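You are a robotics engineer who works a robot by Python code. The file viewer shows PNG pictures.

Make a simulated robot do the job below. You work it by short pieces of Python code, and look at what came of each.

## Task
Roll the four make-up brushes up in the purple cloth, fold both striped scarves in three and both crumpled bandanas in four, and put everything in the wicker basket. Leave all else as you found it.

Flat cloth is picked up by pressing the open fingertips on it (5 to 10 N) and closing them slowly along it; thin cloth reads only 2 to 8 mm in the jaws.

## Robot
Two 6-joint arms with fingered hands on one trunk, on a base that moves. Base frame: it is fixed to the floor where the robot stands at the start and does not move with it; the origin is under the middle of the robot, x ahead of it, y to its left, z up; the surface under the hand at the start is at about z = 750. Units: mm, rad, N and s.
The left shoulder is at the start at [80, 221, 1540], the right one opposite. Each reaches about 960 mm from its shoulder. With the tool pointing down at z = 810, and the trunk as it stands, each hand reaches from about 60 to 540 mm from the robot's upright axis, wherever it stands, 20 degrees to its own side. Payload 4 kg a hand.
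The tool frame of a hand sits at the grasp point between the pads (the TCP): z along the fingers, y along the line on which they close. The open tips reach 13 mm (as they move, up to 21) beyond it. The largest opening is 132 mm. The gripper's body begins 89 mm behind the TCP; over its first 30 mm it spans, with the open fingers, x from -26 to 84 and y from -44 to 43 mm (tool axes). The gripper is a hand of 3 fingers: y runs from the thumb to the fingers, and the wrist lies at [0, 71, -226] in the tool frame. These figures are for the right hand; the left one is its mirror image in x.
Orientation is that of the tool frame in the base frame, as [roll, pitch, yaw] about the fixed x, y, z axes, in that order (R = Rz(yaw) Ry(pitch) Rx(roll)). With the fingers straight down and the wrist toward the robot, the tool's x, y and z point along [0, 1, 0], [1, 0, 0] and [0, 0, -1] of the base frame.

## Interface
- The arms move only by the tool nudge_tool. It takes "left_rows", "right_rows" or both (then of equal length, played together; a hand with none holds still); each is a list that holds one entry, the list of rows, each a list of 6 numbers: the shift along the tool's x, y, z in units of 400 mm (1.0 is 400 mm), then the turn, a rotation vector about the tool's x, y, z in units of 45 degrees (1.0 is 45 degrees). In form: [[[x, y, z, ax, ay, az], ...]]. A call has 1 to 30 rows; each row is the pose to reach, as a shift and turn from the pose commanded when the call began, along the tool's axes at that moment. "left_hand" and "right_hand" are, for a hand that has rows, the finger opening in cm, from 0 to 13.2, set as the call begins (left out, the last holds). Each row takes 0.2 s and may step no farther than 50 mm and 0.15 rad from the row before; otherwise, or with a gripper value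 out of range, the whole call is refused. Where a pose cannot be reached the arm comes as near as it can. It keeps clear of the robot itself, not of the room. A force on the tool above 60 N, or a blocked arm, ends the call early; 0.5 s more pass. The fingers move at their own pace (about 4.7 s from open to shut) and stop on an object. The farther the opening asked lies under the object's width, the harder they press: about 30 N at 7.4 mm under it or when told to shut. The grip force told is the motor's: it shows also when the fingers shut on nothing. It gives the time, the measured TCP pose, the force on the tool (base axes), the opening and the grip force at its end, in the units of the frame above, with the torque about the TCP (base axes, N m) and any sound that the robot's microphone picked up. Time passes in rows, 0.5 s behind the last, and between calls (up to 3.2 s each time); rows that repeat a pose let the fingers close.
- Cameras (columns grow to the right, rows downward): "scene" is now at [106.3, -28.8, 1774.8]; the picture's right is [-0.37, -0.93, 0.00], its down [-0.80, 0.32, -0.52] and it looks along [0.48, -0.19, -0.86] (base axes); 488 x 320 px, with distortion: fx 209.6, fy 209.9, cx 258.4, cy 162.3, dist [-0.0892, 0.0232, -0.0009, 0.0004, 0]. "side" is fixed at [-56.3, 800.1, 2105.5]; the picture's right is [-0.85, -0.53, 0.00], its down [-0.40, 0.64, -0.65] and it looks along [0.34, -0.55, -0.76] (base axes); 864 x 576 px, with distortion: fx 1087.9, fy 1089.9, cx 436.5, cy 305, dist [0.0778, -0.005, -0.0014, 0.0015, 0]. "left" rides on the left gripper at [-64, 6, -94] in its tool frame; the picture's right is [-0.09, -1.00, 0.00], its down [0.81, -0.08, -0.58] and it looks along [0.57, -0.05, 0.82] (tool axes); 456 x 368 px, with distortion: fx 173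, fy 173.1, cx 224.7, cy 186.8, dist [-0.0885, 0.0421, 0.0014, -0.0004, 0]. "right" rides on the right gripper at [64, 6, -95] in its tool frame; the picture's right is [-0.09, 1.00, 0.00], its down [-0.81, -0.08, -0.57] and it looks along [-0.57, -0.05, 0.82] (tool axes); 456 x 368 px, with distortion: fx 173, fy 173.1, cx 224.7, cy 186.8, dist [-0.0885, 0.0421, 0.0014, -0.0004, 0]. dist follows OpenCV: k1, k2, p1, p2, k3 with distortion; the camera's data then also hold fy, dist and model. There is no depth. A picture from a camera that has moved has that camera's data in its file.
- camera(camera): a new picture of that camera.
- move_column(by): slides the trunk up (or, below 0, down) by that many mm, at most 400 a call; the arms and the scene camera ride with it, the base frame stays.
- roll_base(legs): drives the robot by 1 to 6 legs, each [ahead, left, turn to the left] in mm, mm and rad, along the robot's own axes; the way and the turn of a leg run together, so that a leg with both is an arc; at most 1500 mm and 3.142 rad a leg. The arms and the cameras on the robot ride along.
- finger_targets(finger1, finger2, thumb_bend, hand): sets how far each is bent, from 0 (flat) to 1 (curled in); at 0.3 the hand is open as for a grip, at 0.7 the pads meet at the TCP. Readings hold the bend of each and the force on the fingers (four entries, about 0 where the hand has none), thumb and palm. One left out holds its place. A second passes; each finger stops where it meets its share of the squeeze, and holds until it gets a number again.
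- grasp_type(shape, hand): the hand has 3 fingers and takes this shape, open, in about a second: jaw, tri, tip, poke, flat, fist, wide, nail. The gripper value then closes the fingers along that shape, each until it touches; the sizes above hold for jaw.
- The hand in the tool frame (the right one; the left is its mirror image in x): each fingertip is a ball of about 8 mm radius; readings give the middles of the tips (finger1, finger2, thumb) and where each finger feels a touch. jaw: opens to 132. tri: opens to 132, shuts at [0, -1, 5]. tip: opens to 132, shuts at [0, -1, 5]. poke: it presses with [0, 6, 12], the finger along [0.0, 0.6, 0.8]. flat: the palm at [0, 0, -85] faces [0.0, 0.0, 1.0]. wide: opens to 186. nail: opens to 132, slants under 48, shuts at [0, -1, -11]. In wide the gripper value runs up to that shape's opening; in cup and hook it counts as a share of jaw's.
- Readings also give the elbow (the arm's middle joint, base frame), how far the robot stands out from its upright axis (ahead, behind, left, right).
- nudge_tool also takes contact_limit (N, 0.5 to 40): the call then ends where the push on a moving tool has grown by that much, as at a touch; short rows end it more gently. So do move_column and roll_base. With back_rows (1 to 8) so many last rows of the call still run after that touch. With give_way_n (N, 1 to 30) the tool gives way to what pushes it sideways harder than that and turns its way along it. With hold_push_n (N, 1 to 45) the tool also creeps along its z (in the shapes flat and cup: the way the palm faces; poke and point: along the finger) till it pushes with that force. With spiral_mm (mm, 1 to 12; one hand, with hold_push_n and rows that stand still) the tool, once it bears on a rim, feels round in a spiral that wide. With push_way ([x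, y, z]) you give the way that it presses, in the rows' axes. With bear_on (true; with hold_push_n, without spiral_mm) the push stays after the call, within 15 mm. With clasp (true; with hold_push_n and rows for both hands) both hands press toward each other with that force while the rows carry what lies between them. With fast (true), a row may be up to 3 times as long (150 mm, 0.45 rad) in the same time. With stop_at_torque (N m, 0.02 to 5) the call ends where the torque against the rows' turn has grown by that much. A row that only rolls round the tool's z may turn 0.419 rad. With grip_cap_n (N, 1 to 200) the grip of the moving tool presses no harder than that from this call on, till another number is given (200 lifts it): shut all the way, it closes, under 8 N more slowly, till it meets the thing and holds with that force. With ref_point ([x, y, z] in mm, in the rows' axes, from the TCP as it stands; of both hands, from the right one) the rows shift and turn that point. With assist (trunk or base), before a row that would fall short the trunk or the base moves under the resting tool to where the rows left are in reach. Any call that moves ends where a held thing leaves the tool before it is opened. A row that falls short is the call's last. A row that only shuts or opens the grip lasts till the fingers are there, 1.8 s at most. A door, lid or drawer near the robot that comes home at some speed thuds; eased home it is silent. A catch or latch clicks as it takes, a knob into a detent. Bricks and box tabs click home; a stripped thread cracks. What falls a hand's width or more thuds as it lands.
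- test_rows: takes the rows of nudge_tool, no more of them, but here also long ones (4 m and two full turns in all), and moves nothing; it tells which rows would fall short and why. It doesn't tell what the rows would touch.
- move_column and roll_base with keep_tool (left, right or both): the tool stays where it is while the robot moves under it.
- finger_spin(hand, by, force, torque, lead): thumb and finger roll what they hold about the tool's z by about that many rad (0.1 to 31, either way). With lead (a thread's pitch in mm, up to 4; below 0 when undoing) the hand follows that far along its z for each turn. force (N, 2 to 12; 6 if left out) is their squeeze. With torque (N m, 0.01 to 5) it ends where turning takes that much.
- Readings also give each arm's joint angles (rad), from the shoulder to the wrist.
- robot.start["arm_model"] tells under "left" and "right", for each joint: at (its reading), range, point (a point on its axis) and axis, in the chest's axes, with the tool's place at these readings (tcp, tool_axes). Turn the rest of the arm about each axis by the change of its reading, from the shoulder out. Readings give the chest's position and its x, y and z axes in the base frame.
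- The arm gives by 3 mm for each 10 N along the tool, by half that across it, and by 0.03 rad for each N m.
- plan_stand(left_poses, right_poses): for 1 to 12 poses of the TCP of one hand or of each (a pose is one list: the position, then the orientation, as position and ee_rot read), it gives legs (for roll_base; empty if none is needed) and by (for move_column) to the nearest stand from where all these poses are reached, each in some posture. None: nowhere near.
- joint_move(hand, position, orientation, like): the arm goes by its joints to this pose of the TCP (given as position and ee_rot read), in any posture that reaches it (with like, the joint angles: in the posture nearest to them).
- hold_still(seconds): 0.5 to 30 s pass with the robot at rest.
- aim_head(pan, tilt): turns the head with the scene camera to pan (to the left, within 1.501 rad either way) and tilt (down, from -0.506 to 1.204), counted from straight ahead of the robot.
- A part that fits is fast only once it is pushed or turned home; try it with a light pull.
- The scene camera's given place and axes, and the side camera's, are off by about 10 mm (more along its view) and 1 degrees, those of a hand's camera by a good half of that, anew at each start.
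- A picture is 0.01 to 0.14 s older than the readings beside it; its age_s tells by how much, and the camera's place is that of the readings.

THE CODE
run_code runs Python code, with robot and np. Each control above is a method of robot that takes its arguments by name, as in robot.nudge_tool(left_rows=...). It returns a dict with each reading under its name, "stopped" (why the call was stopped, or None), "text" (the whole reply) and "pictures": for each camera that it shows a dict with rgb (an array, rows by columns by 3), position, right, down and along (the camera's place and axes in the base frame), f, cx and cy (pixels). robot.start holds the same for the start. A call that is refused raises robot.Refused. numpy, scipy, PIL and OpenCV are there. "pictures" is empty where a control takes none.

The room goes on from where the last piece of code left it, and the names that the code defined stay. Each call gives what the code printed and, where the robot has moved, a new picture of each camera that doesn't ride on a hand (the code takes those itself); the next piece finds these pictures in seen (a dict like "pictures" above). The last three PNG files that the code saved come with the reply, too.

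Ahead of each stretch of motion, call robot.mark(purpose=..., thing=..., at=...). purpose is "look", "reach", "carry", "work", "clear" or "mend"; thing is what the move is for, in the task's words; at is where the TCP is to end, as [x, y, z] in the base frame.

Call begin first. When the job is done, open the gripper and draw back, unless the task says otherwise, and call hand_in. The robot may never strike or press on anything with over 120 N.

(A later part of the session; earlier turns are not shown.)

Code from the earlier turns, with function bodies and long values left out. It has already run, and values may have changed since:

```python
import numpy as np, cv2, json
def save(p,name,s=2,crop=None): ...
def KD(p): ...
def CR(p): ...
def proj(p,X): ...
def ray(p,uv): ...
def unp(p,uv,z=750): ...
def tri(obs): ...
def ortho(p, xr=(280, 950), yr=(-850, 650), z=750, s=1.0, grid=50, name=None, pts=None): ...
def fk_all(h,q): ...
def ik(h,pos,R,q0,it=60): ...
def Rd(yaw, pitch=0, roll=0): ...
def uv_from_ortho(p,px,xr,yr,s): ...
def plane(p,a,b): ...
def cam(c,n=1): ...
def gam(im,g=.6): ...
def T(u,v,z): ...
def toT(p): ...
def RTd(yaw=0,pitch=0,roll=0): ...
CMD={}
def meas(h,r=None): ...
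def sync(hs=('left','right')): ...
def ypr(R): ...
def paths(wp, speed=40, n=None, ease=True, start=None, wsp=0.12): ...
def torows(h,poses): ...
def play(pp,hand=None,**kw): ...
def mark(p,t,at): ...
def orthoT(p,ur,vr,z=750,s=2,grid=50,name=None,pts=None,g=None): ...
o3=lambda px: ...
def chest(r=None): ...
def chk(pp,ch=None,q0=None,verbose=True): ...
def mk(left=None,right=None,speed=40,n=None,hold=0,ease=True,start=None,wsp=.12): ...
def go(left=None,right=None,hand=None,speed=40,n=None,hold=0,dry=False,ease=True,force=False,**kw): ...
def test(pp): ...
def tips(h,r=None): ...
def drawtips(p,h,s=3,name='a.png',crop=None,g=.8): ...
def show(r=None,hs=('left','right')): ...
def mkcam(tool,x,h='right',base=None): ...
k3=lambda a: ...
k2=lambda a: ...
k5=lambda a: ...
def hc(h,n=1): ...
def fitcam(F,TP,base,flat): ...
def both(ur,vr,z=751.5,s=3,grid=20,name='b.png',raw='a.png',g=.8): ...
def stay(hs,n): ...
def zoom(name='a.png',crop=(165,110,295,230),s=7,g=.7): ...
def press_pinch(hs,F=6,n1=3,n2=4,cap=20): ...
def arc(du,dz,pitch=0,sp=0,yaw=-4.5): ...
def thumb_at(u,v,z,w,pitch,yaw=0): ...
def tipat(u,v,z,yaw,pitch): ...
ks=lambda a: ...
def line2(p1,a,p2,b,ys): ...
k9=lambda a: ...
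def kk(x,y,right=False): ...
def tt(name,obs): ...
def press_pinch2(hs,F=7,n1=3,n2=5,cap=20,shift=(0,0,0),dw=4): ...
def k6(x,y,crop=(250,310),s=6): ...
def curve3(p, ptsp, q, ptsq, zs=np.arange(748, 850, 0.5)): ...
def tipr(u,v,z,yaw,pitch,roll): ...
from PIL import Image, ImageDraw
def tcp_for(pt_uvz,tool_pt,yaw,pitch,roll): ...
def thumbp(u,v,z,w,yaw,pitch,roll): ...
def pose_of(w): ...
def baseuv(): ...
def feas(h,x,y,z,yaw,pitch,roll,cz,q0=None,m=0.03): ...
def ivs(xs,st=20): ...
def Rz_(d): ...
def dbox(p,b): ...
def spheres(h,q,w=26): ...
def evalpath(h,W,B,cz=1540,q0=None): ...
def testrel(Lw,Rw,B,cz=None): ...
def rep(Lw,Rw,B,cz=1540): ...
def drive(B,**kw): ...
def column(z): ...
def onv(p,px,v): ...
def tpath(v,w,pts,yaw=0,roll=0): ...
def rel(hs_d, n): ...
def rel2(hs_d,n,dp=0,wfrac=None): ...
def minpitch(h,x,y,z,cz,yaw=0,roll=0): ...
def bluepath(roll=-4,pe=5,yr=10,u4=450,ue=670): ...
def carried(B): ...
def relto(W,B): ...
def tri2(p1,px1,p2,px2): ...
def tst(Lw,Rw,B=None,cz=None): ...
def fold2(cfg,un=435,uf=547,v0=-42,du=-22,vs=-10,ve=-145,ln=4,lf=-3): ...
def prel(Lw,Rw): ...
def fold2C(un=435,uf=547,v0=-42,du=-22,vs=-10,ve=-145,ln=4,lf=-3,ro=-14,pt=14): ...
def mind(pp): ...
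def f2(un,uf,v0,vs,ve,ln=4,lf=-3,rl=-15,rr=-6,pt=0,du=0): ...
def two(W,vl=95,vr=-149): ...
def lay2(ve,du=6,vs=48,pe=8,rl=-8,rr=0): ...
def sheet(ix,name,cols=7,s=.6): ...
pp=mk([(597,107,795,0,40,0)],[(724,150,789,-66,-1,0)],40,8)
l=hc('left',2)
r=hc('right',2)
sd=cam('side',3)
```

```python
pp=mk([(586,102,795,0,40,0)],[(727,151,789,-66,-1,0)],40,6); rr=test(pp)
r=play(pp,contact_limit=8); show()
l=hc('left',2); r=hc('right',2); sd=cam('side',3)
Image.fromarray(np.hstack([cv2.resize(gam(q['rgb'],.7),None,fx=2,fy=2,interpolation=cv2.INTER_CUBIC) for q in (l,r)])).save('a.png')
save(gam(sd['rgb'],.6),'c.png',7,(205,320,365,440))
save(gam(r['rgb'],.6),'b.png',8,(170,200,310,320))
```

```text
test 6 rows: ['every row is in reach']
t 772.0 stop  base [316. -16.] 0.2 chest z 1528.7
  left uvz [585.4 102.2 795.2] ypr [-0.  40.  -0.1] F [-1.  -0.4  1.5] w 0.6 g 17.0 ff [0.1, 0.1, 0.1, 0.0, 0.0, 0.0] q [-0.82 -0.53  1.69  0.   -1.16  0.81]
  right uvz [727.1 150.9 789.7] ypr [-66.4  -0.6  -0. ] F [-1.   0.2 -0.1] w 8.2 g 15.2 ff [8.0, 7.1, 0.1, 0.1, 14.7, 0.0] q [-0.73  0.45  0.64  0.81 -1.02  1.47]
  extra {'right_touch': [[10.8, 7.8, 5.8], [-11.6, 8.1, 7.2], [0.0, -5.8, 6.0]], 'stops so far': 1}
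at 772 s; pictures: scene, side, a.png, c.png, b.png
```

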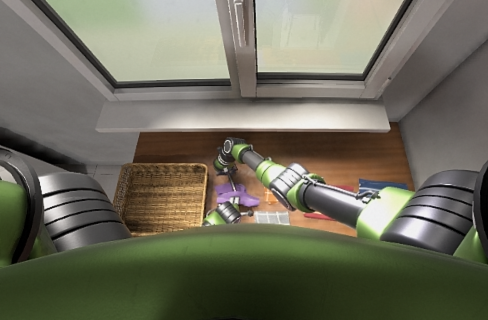

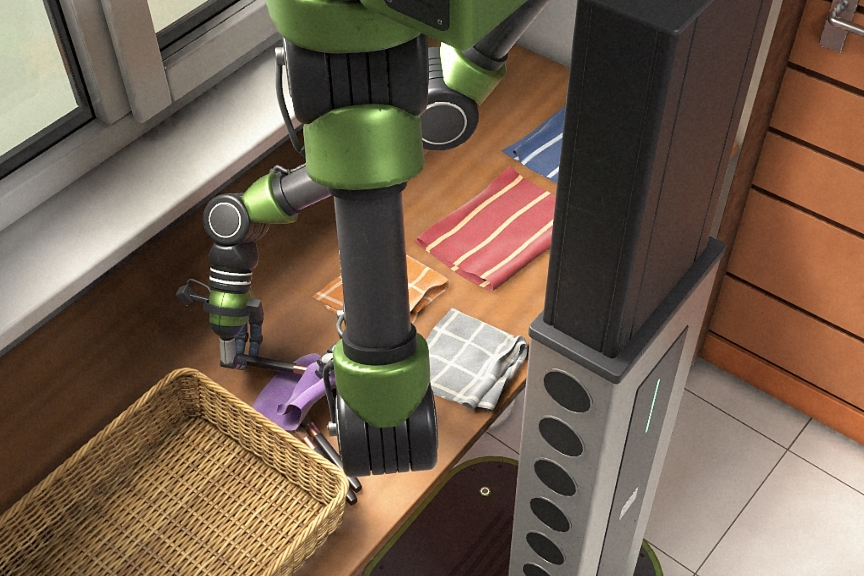

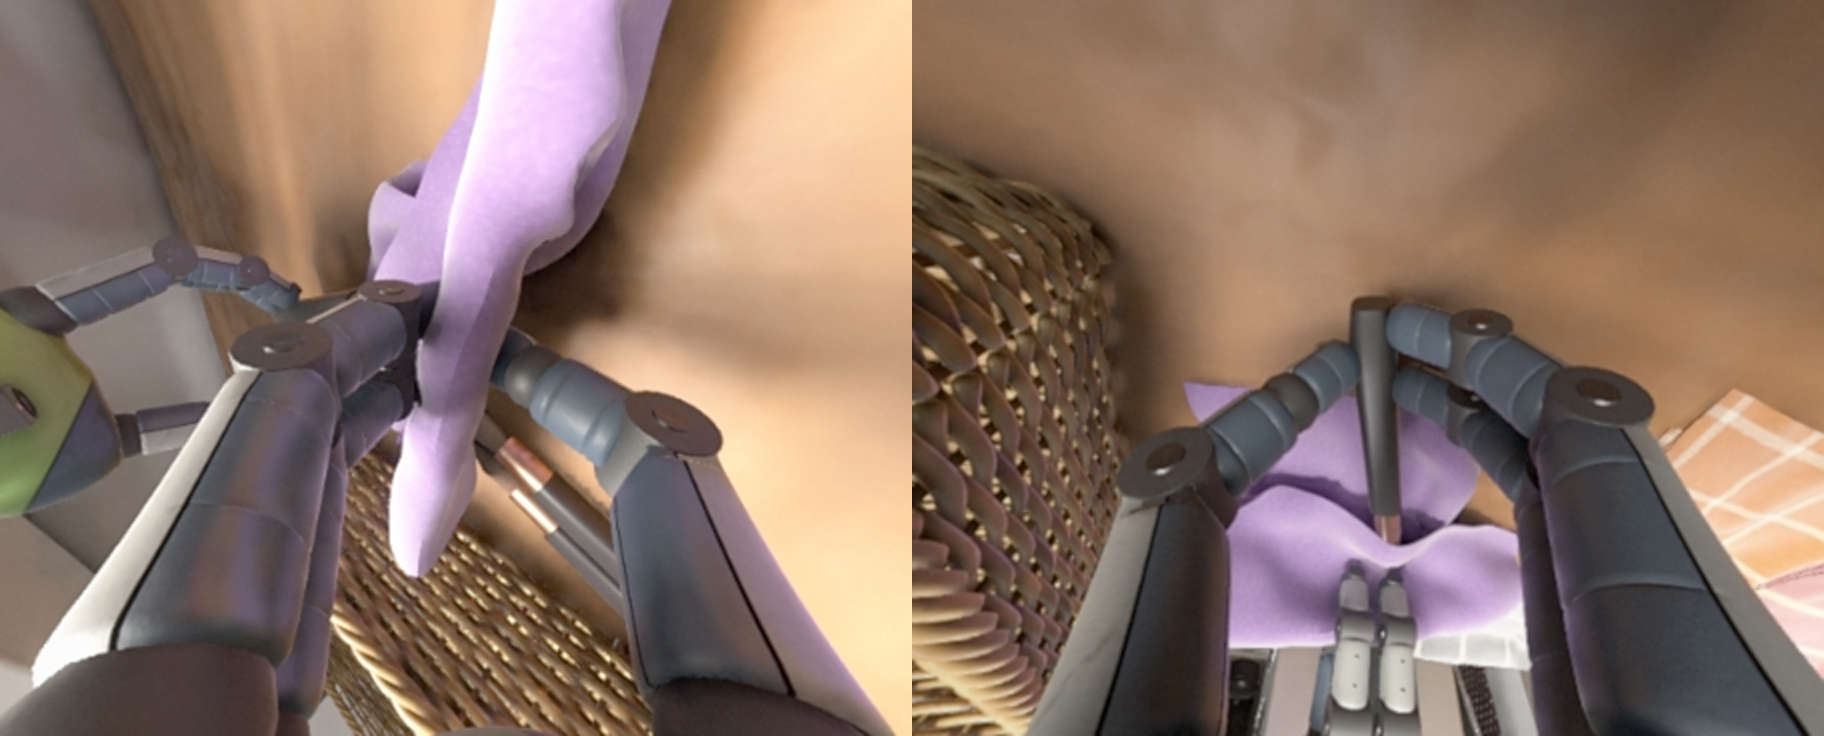

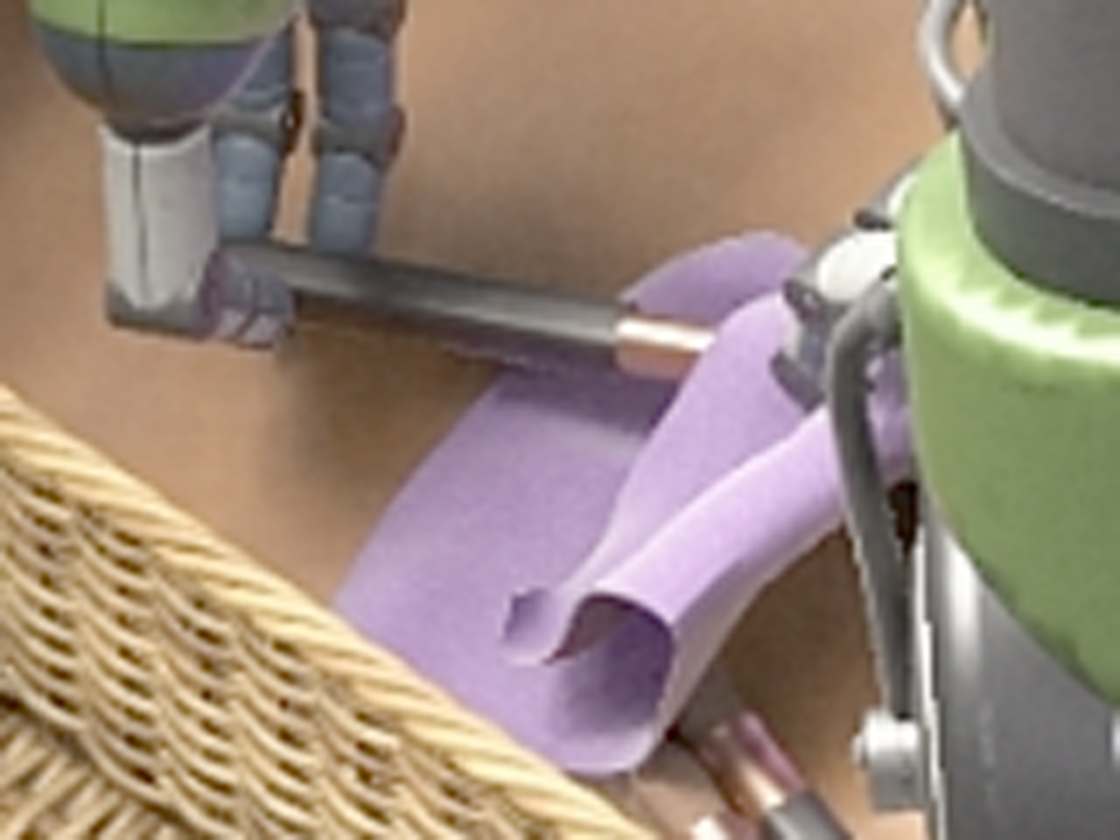

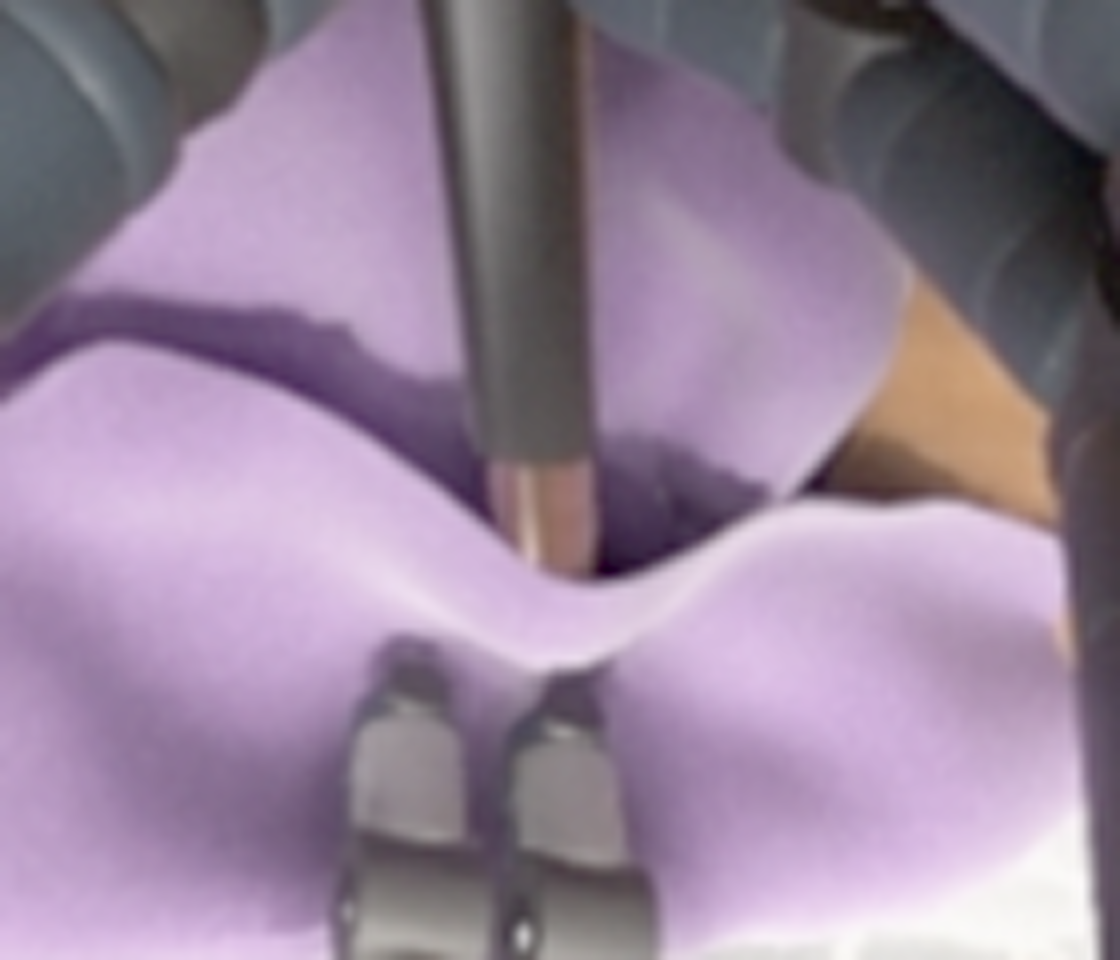

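```python
Rw=[(727,148,790,-48,0,0),(722,135,795,-25,2,0)]
pp=mk(None,Rw,40,8); rr=test(pp)
mark('mend','make-up brush',Rw[-1][:3])
r=play(pp,contact_limit=4); show()
l=hc('left',2); r=hc('right',2); sd=cam('side',3)
Image.fromarray(np.hstack([cv2.resize(gam(q['rgb'],.8),None,fx=2,fy=2,interpolation=cv2.INTER_CUBIC) for q in (l,r)])).save('a.png')
save(gam(sd['rgb'],.6),'c.png',6,(205,280,385,450))
```

```text
test 8 rows: ['every row is in reach']
t 774.3 stop  base [316. -16.] 0.2 chest z 1528.7
  left uvz [585.1 102.1 795.2] ypr [-0.  39.9 -0.1] F [-0.7 -0.6  1.7] w 0.6 g 16.5 ff [0.0, 0.0, 0.0, 0.0, 0.1, 0.0] q [-0.82 -0.53  1.69  0.   -1.16  0.81]
  right uvz [722.3 135.4 795.5] ypr [-25.5   2.3   0.2] F [-1.1 -0.  -0.7] w 8.4 g 15.1 ff [7.9, 7.2, 0.0, 0.1, 14.9, 0.0] q [-0.73  0.59  0.42  0.63 -1.34  0.91]
  extra {'right_touch': [[11.8, 8.4, 5.7], [-11.7, 7.6, 8.0], [0.4, -5.9, 5.6]], 'stops so far': 1}
at 775 s; pictures: scene, side, a.png, c.png
```

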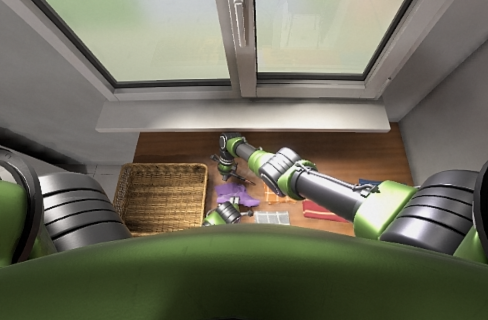

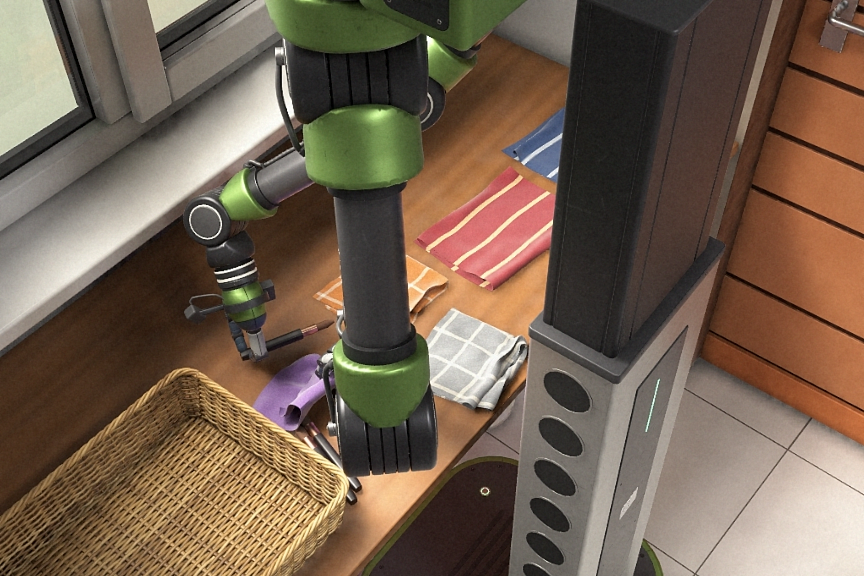

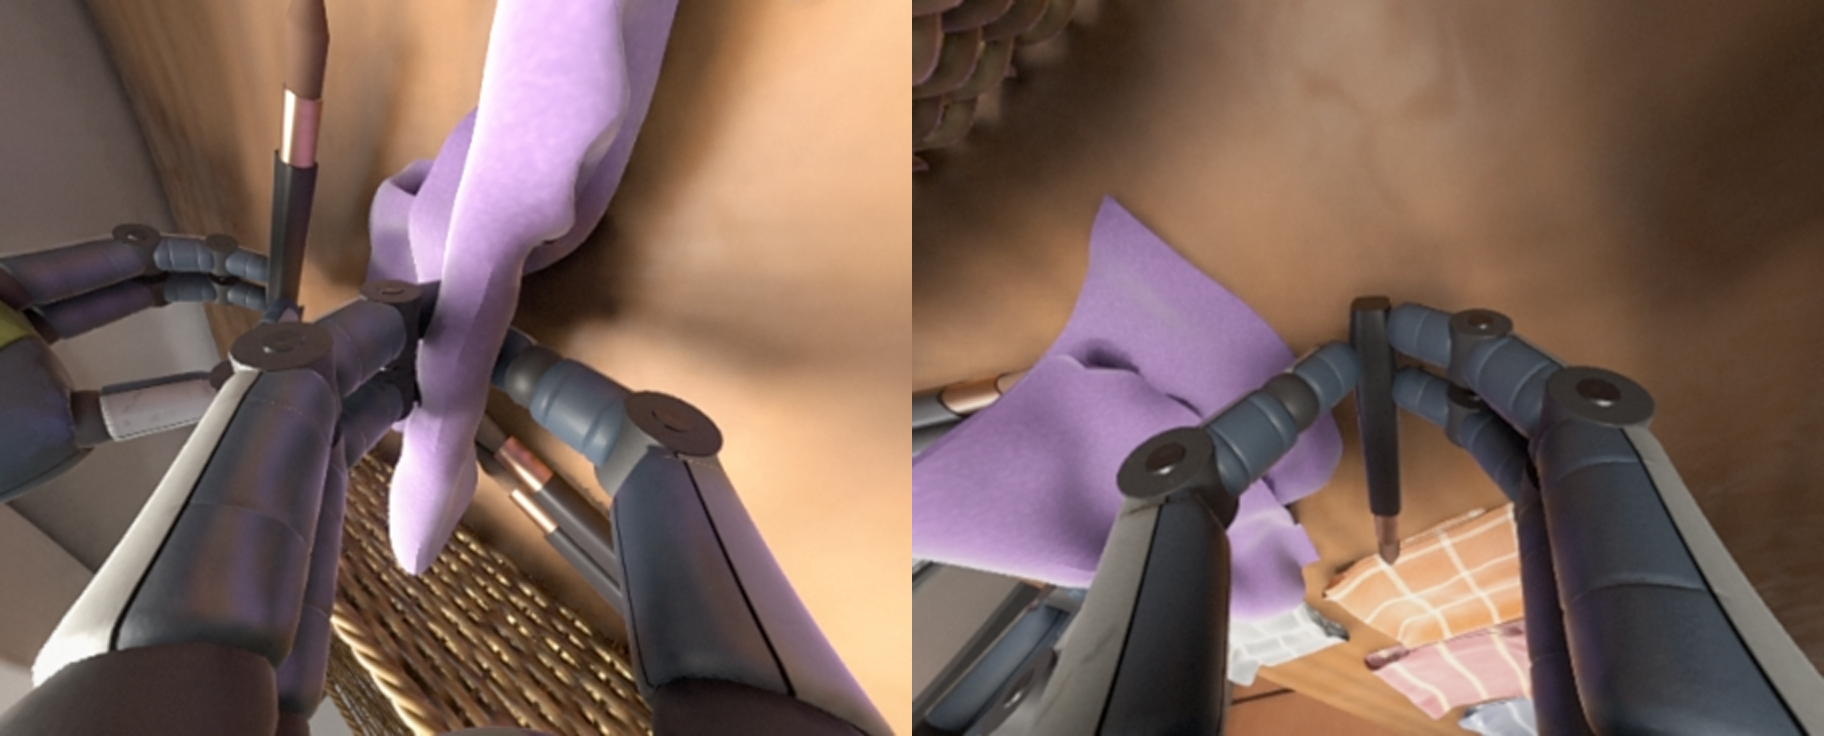

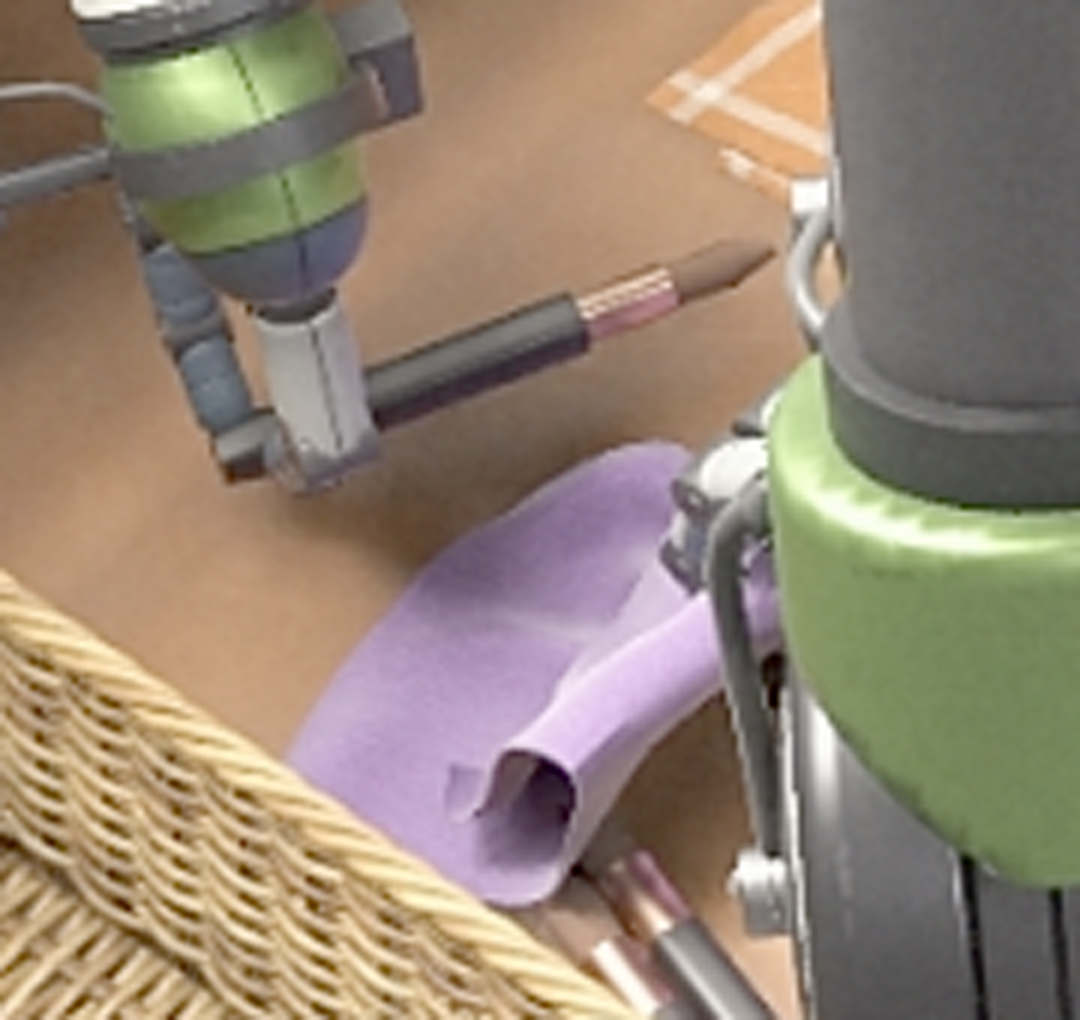

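```python
X=tt('junction',[(l,(303/2,92/2)),(sd,(318.3,327.2)),(r,(1388/2-456,543/2))])
p,R=meas('right'); print('in tool',np.round(R.T@(np.array(T(*X))-p),1))
X=tt('ferrule start',[(l,(297/2,163/2)),(sd,(302,333.7)),(r,(1385/2-456,514/2))]); print('in tool',np.round(R.T@(np.array(T(*X))-p),1))
Rw=[(705,20,815,-5,8,0),(600,-150,815,0,8,0),(470,-255,795,0,4,0),(442,-262,767,0,0,0),(442,-262,800,0,5,0),(487,-120,795,0,4,0),(487,-115,767,0,1,0),(490,-160,767,0,1,0)]
print(tst([(585,102,795,0,40,0)]*len(Rw),Rw)); rep(None,Rw,(316,-16,.2),1528.7)
```

```text
junction [676.6  38.  788.9] [[np.float64(-2.1), np.float64(-2.1)], [np.float64(-0.0), np.float64(-0.6)], [np.float64(-1.8), np.float64(-2.0)]]
in tool [-107.7    0.4    4.3]
ferrule start [687.7  62.3 789. ] [[np.float64(-2.1), np.float64(-0.8)], [np.float64(0.6), np.float64(-1.0)], [np.float64(-2.0), np.float64(-2.9)]]
in tool [-81.    0.    4.8]
["right hand would fall short: row 5 (row 5: the arm would meet the robot's body; short by 29.0 mm and 0.07 rad; another posture of the arm reaches the "]
  right ok 11111111 mg [0.26, 0.12, 0.21, 0.24, 0.26, 0.26, 0.28, 0.24] clear []
at 775 s; pictures: scene, side
```

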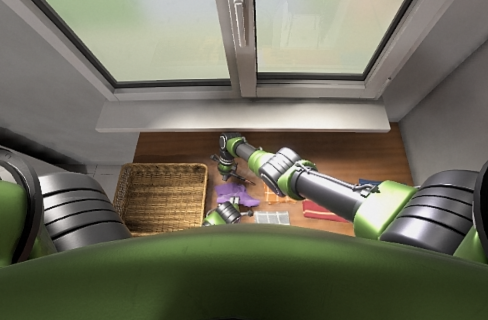

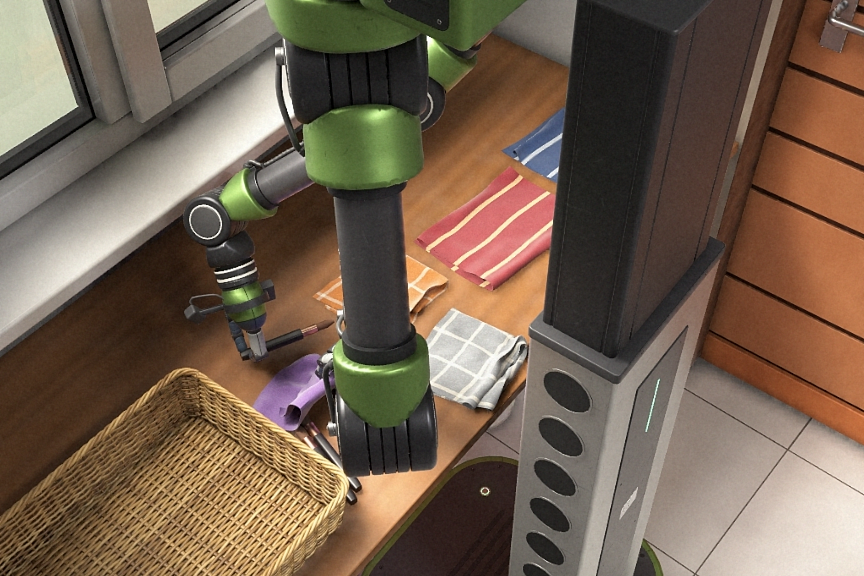

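```python
Rw=[(705,20,815,-5,8,0),(600,-150,815,0,8,0),(490,-255,792,0,3,0),(462,-262,764.5,0,0,0),(470,-255,792,0,2,0),(487,-120,792,0,3,0),(487,-112,766,0,1,0),(492,-157,766,0,1,0),(520,-140,800,0,5,0)]
print(tst([(585,102,795,0,40,0)]*len(Rw),Rw)); print(tst([(585,102,795,0,40,0)]*len(Rw),Rw,cz=1560))
pp=mk([(585,102,795,0,40,0)],Rw[:4],40,14); print(mind(pp)); test(pp);
```

```text
['every row is in reach']
['every row is in reach']
Traceback (most recent call last):
  File "code297", line 3, in <module>
    pp=mk([(585,102,795,0,40,0)],Rw[:4],40,14); print(mind(pp)); test(pp);
  File "code11", line 18, in mk
    pp=paths(wp,speed,n,ease,start,wsp)
  File "code10", line 39, in paths
    ps=PchipInterpolator(s,np.array([toT(k[0]) for k in K[h]]))(t*s[-1])@RT.T
       ~~~~~~~~~~~~~~~~~^^^^^^^^^^^^^^^^^^^^^^^^^^^^^^^^^^^^^^^
ValueError: The length of `y` along `axis`=0 doesn't match the length of `x`
at 775 s; pictures: scene, side
```

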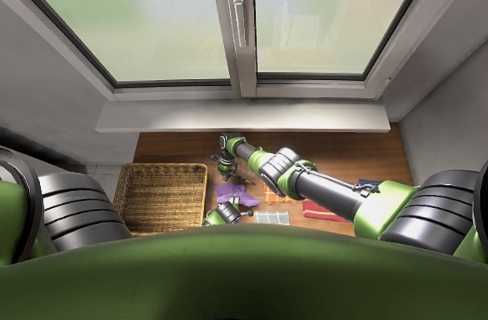

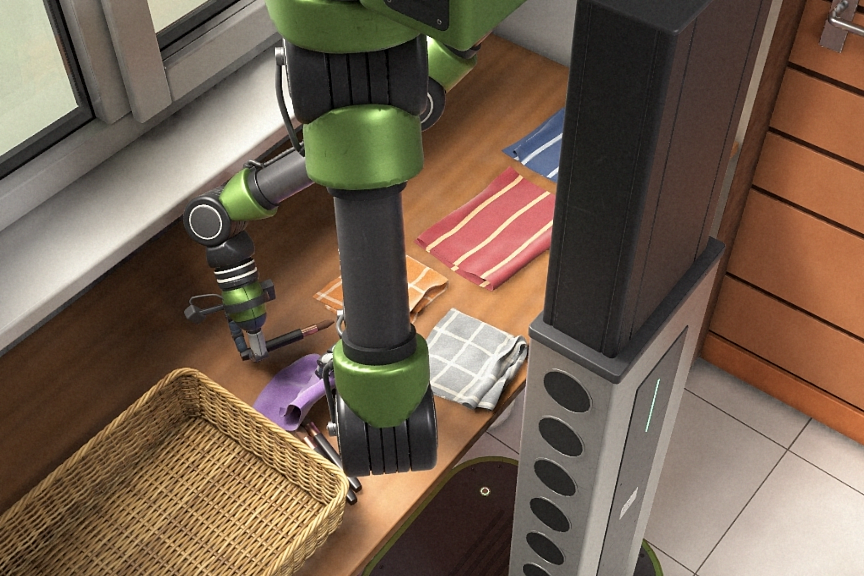

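```python
Rw=[(705,20,815,-5,8,0),(600,-150,815,0,8,0),(490,-255,792,0,3,0),(464,-262,775,0,0,0),(462,-262,765.5,0,0,0)]
pp=mk(None,Rw,40,16); md=mind({'left':[CMD['left']]*16,'right':pp['right']}); print(md); rr=test(pp)
if md.min()>10 and 'every' in rr['text']:
    mark('mend','make-up brush',Rw[-1][:3])
    play(pp); show(hs=['right'])
    play(stay(['right'],3),hand={'right':26})
    mark('mend','grey bandana',(487,-112,766))
    go(right=[(464,-260,785,0,1,0),(480,-190,796,0,3,0),(487,-114,782,0,2,0)],hand={'right':62},n=8) if False else None
    r=hc('right',2); save(gam(r['rgb'],1.0),'a.png',2); show(hs=['right'])
```

```text
[ 43  26  26  46  68  73  85  95  97 108 128 150 173 191 203 204]
test 16 rows: ['every row is in reach']
t 778.3 stop  base [317. -16.] 0.2 chest z 1529.0
  right uvz [ 460.3 -260.4  767.3] ypr [-0.3  0.5  0.2] F [ 0.2  0.8 10.2] w 9.0 g 15.0 ff [10.2, 9.2, 0.1, 0.0, 18.2, 0.1] q [ 0.19 -0.52  1.61 -0.12 -1.78 -0.17]
  extra {'right_touch': [[10.5, 9.0, 5.6], [-10.9, 8.6, 5.6], [-0.3, -5.6, 5.4]], 'stops so far': 1}
t 781.6 stop  base [316. -16.] 0.2 chest z 1528.7
  right uvz [ 460.1 -261.1  767.6] ypr [-0.3  0.4  0.1] F [-0.8  0.2  0.6] w 27.3 g 0.1 ff [0.0, 0.0, 0.0, 0.0, 0.0, 0.1] q [ 0.19 -0.52  1.61 -0.12 -1.78 -0.17]
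  extra {'left_mean force': [-1.41, -0.39, 1.98], 'right_mean force': [-0.97, 0.37, 0.86], 'stops so far': 1}
at 782 s; pictures: scene, side, a.png
```

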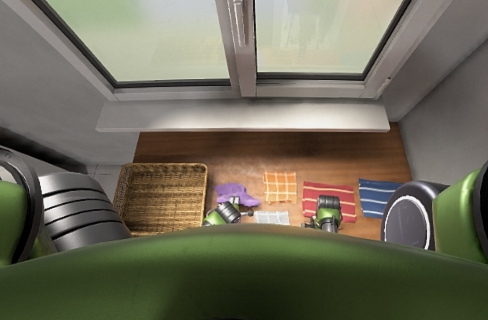

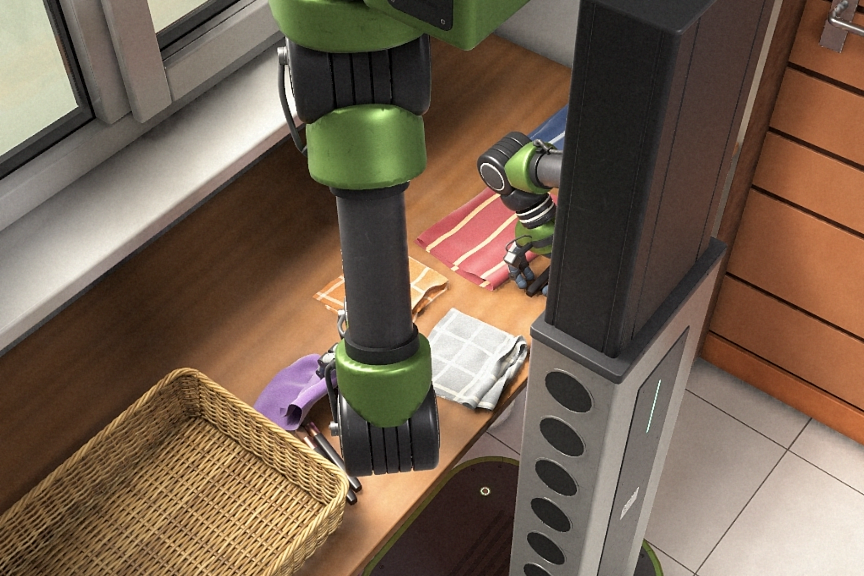

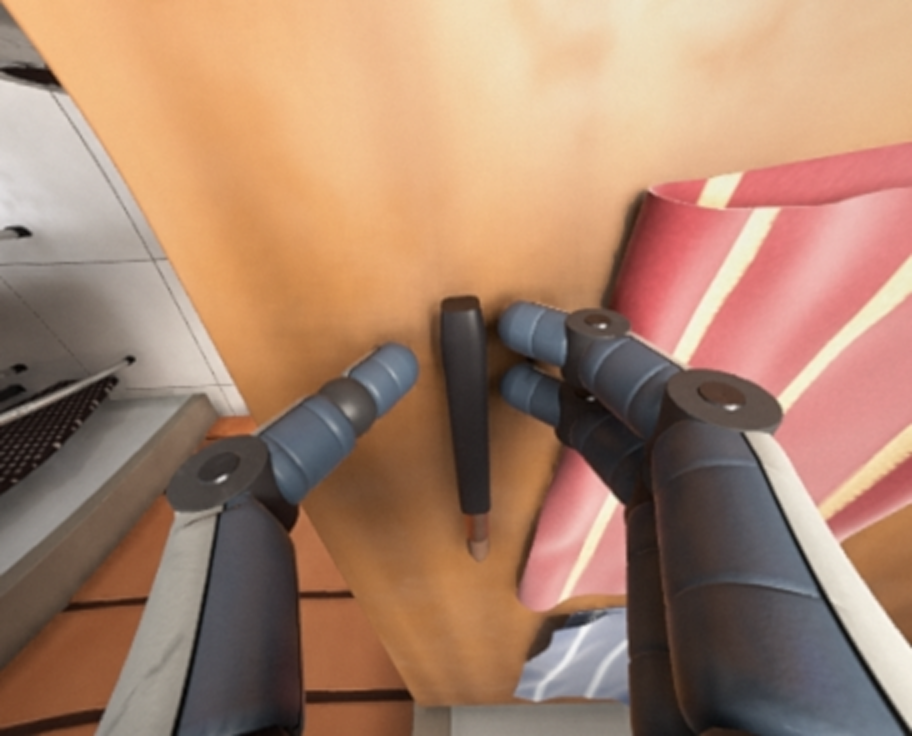

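```python
import inspect
show()
```

```text
t 781.6 stop  base [316. -16.] 0.2 chest z 1528.7
  left uvz [584.4 101.5 795.5] ypr [-0.1 40.  -0.1] F [-1.2 -0.5  2.3] w 0.4 g 17.1 ff [0.1, 0.1, 0.0, 0.1, 0.1, 0.0] q [-0.81 -0.53  1.69  0.   -1.16  0.81]
  right uvz [ 460.1 -261.1  767.6] ypr [-0.3  0.4  0.1] F [-0.8  0.2  0.6] w 27.3 g 0.1 ff [0.0, 0.0, 0.0, 0.0, 0.0, 0.1] q [ 0.19 -0.52  1.61 -0.12 -1.78 -0.17]
  extra {'left_mean force': [-1.41, -0.39, 1.98], 'right_mean force': [-0.97, 0.37, 0.86], 'stops so far': 1}
at 782 s; pictures: none, as the robot has not moved
```

```python
ps=cam('side',3); pc=cam('scene',3)
save(ps,'a.png',1.5)
save(pc,'b.png',3)
l=hc('left');r=hc('right')
Image.fromarray(np.hstack([cv2.resize(gam(q['rgb'],.8),None,fx=2,fy=2,interpolation=cv2.INTER_CUBIC) for q in (l,r)])).save('c.png')
```

```text
at 783 s; pictures: a.png, b.png, c.png
```

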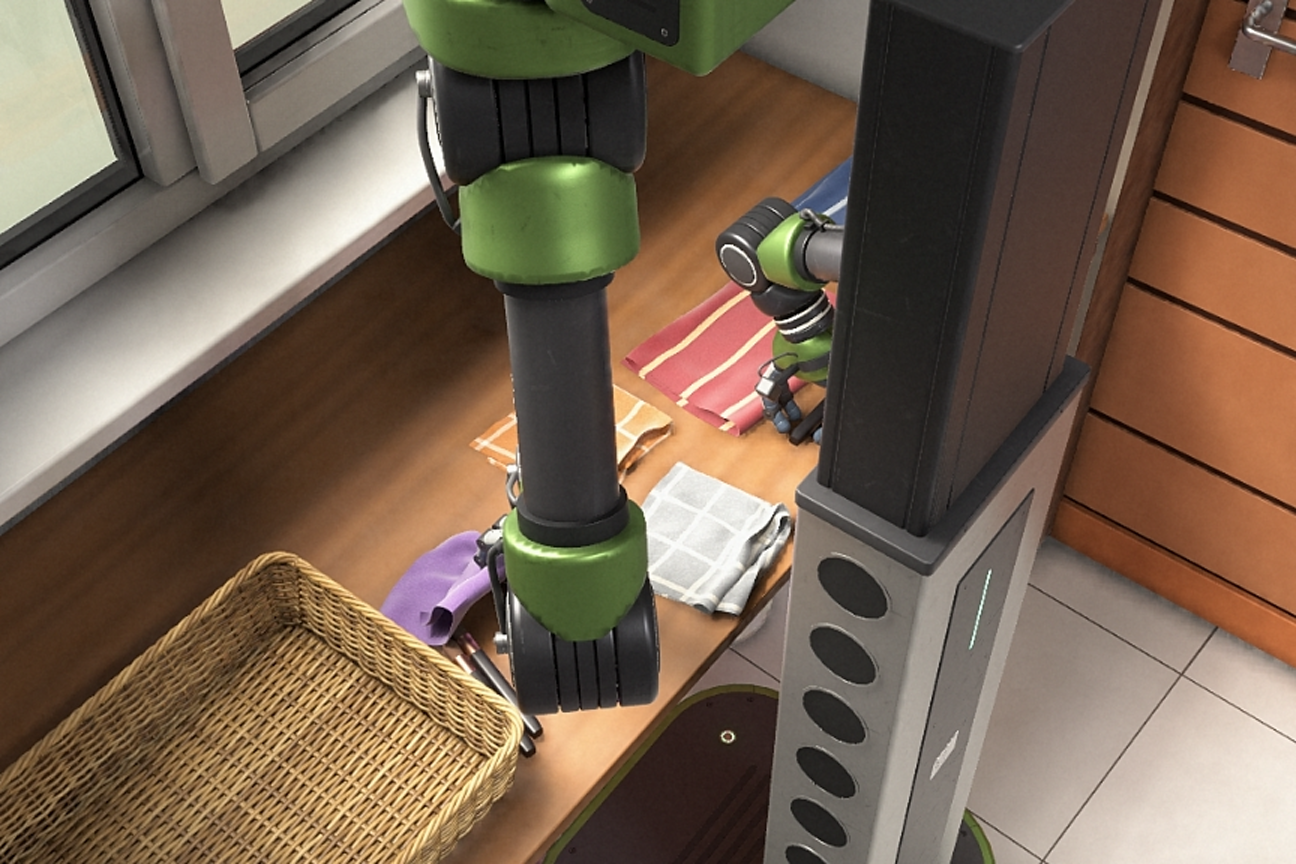

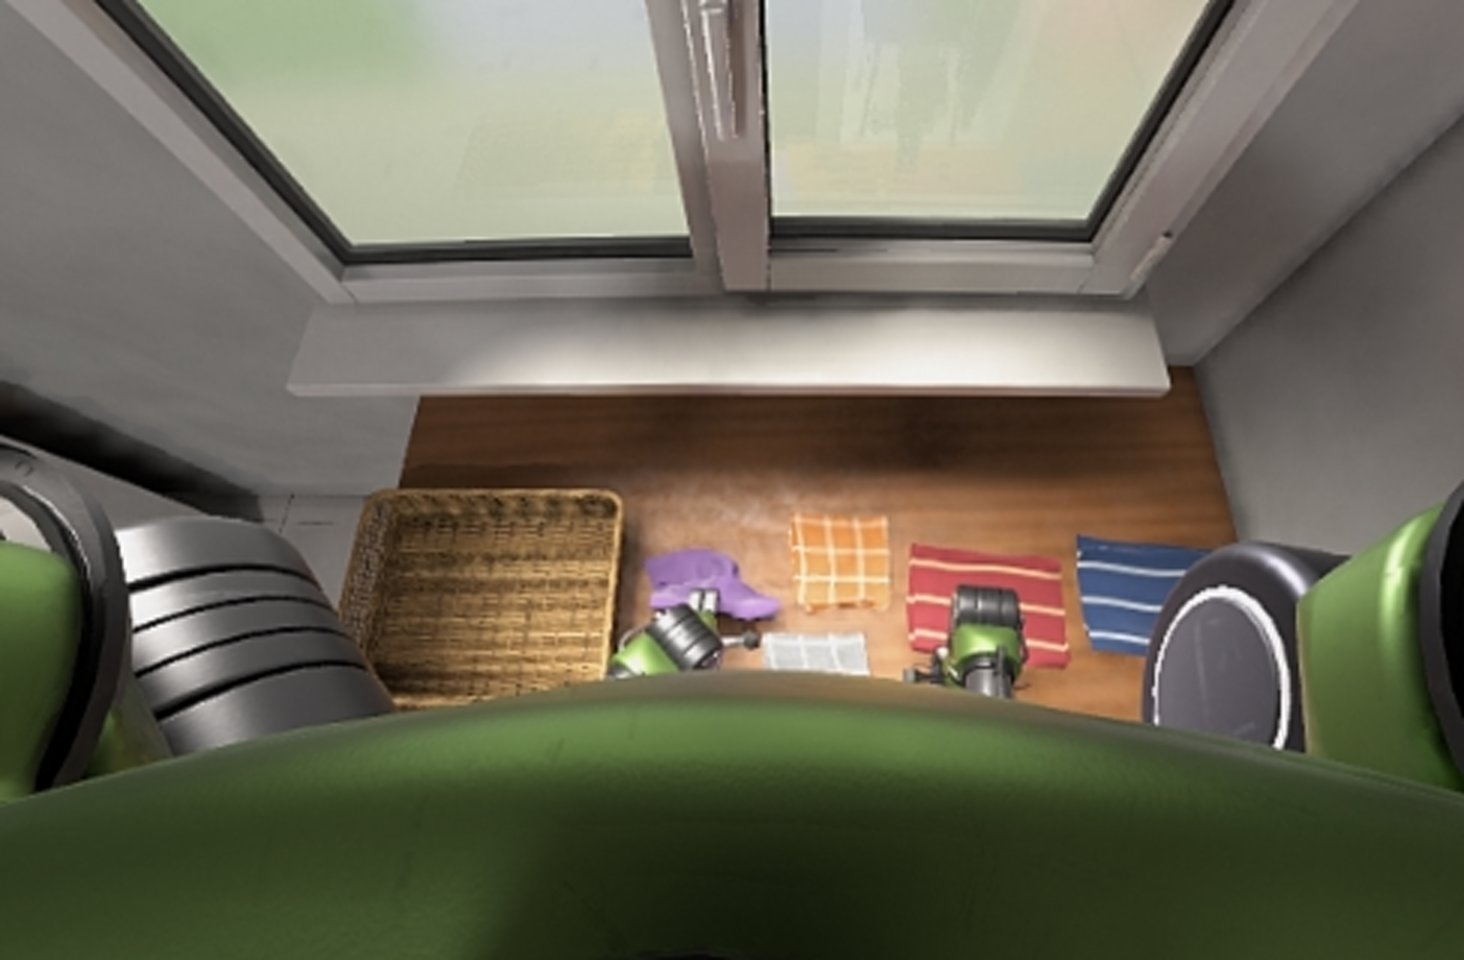

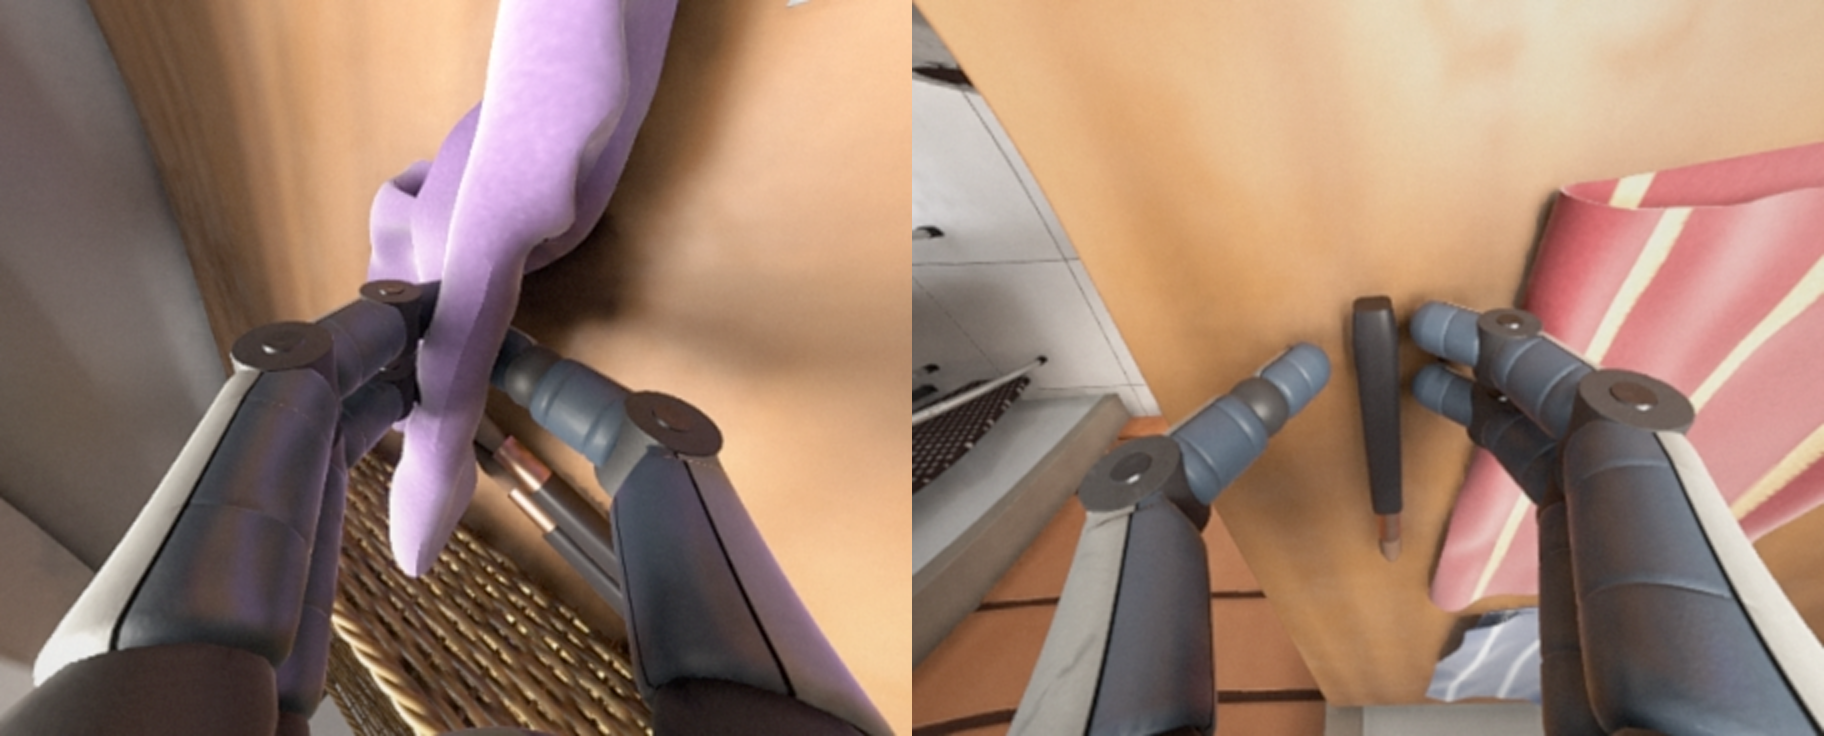

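```python
a=orthoT(ps,(350,800),(-450,300),753,2,50)
b=orthoT(pc,(350,800),(-450,300),753,2,50)
Image.fromarray(a).save('a.png');Image.fromarray(b).save('b.png')
Rw=[(470,-255,792,0,2,0),(487,-120,792,0,3,0),(487,-112,772,0,1,0)]
print(tst(None,Rw) if False else '')
pp=mk(None,Rw,40);test(pp)
```

```text
test 7 rows: ['every row is in reach']
at 783 s; pictures: scene, side, a.png, b.png
```

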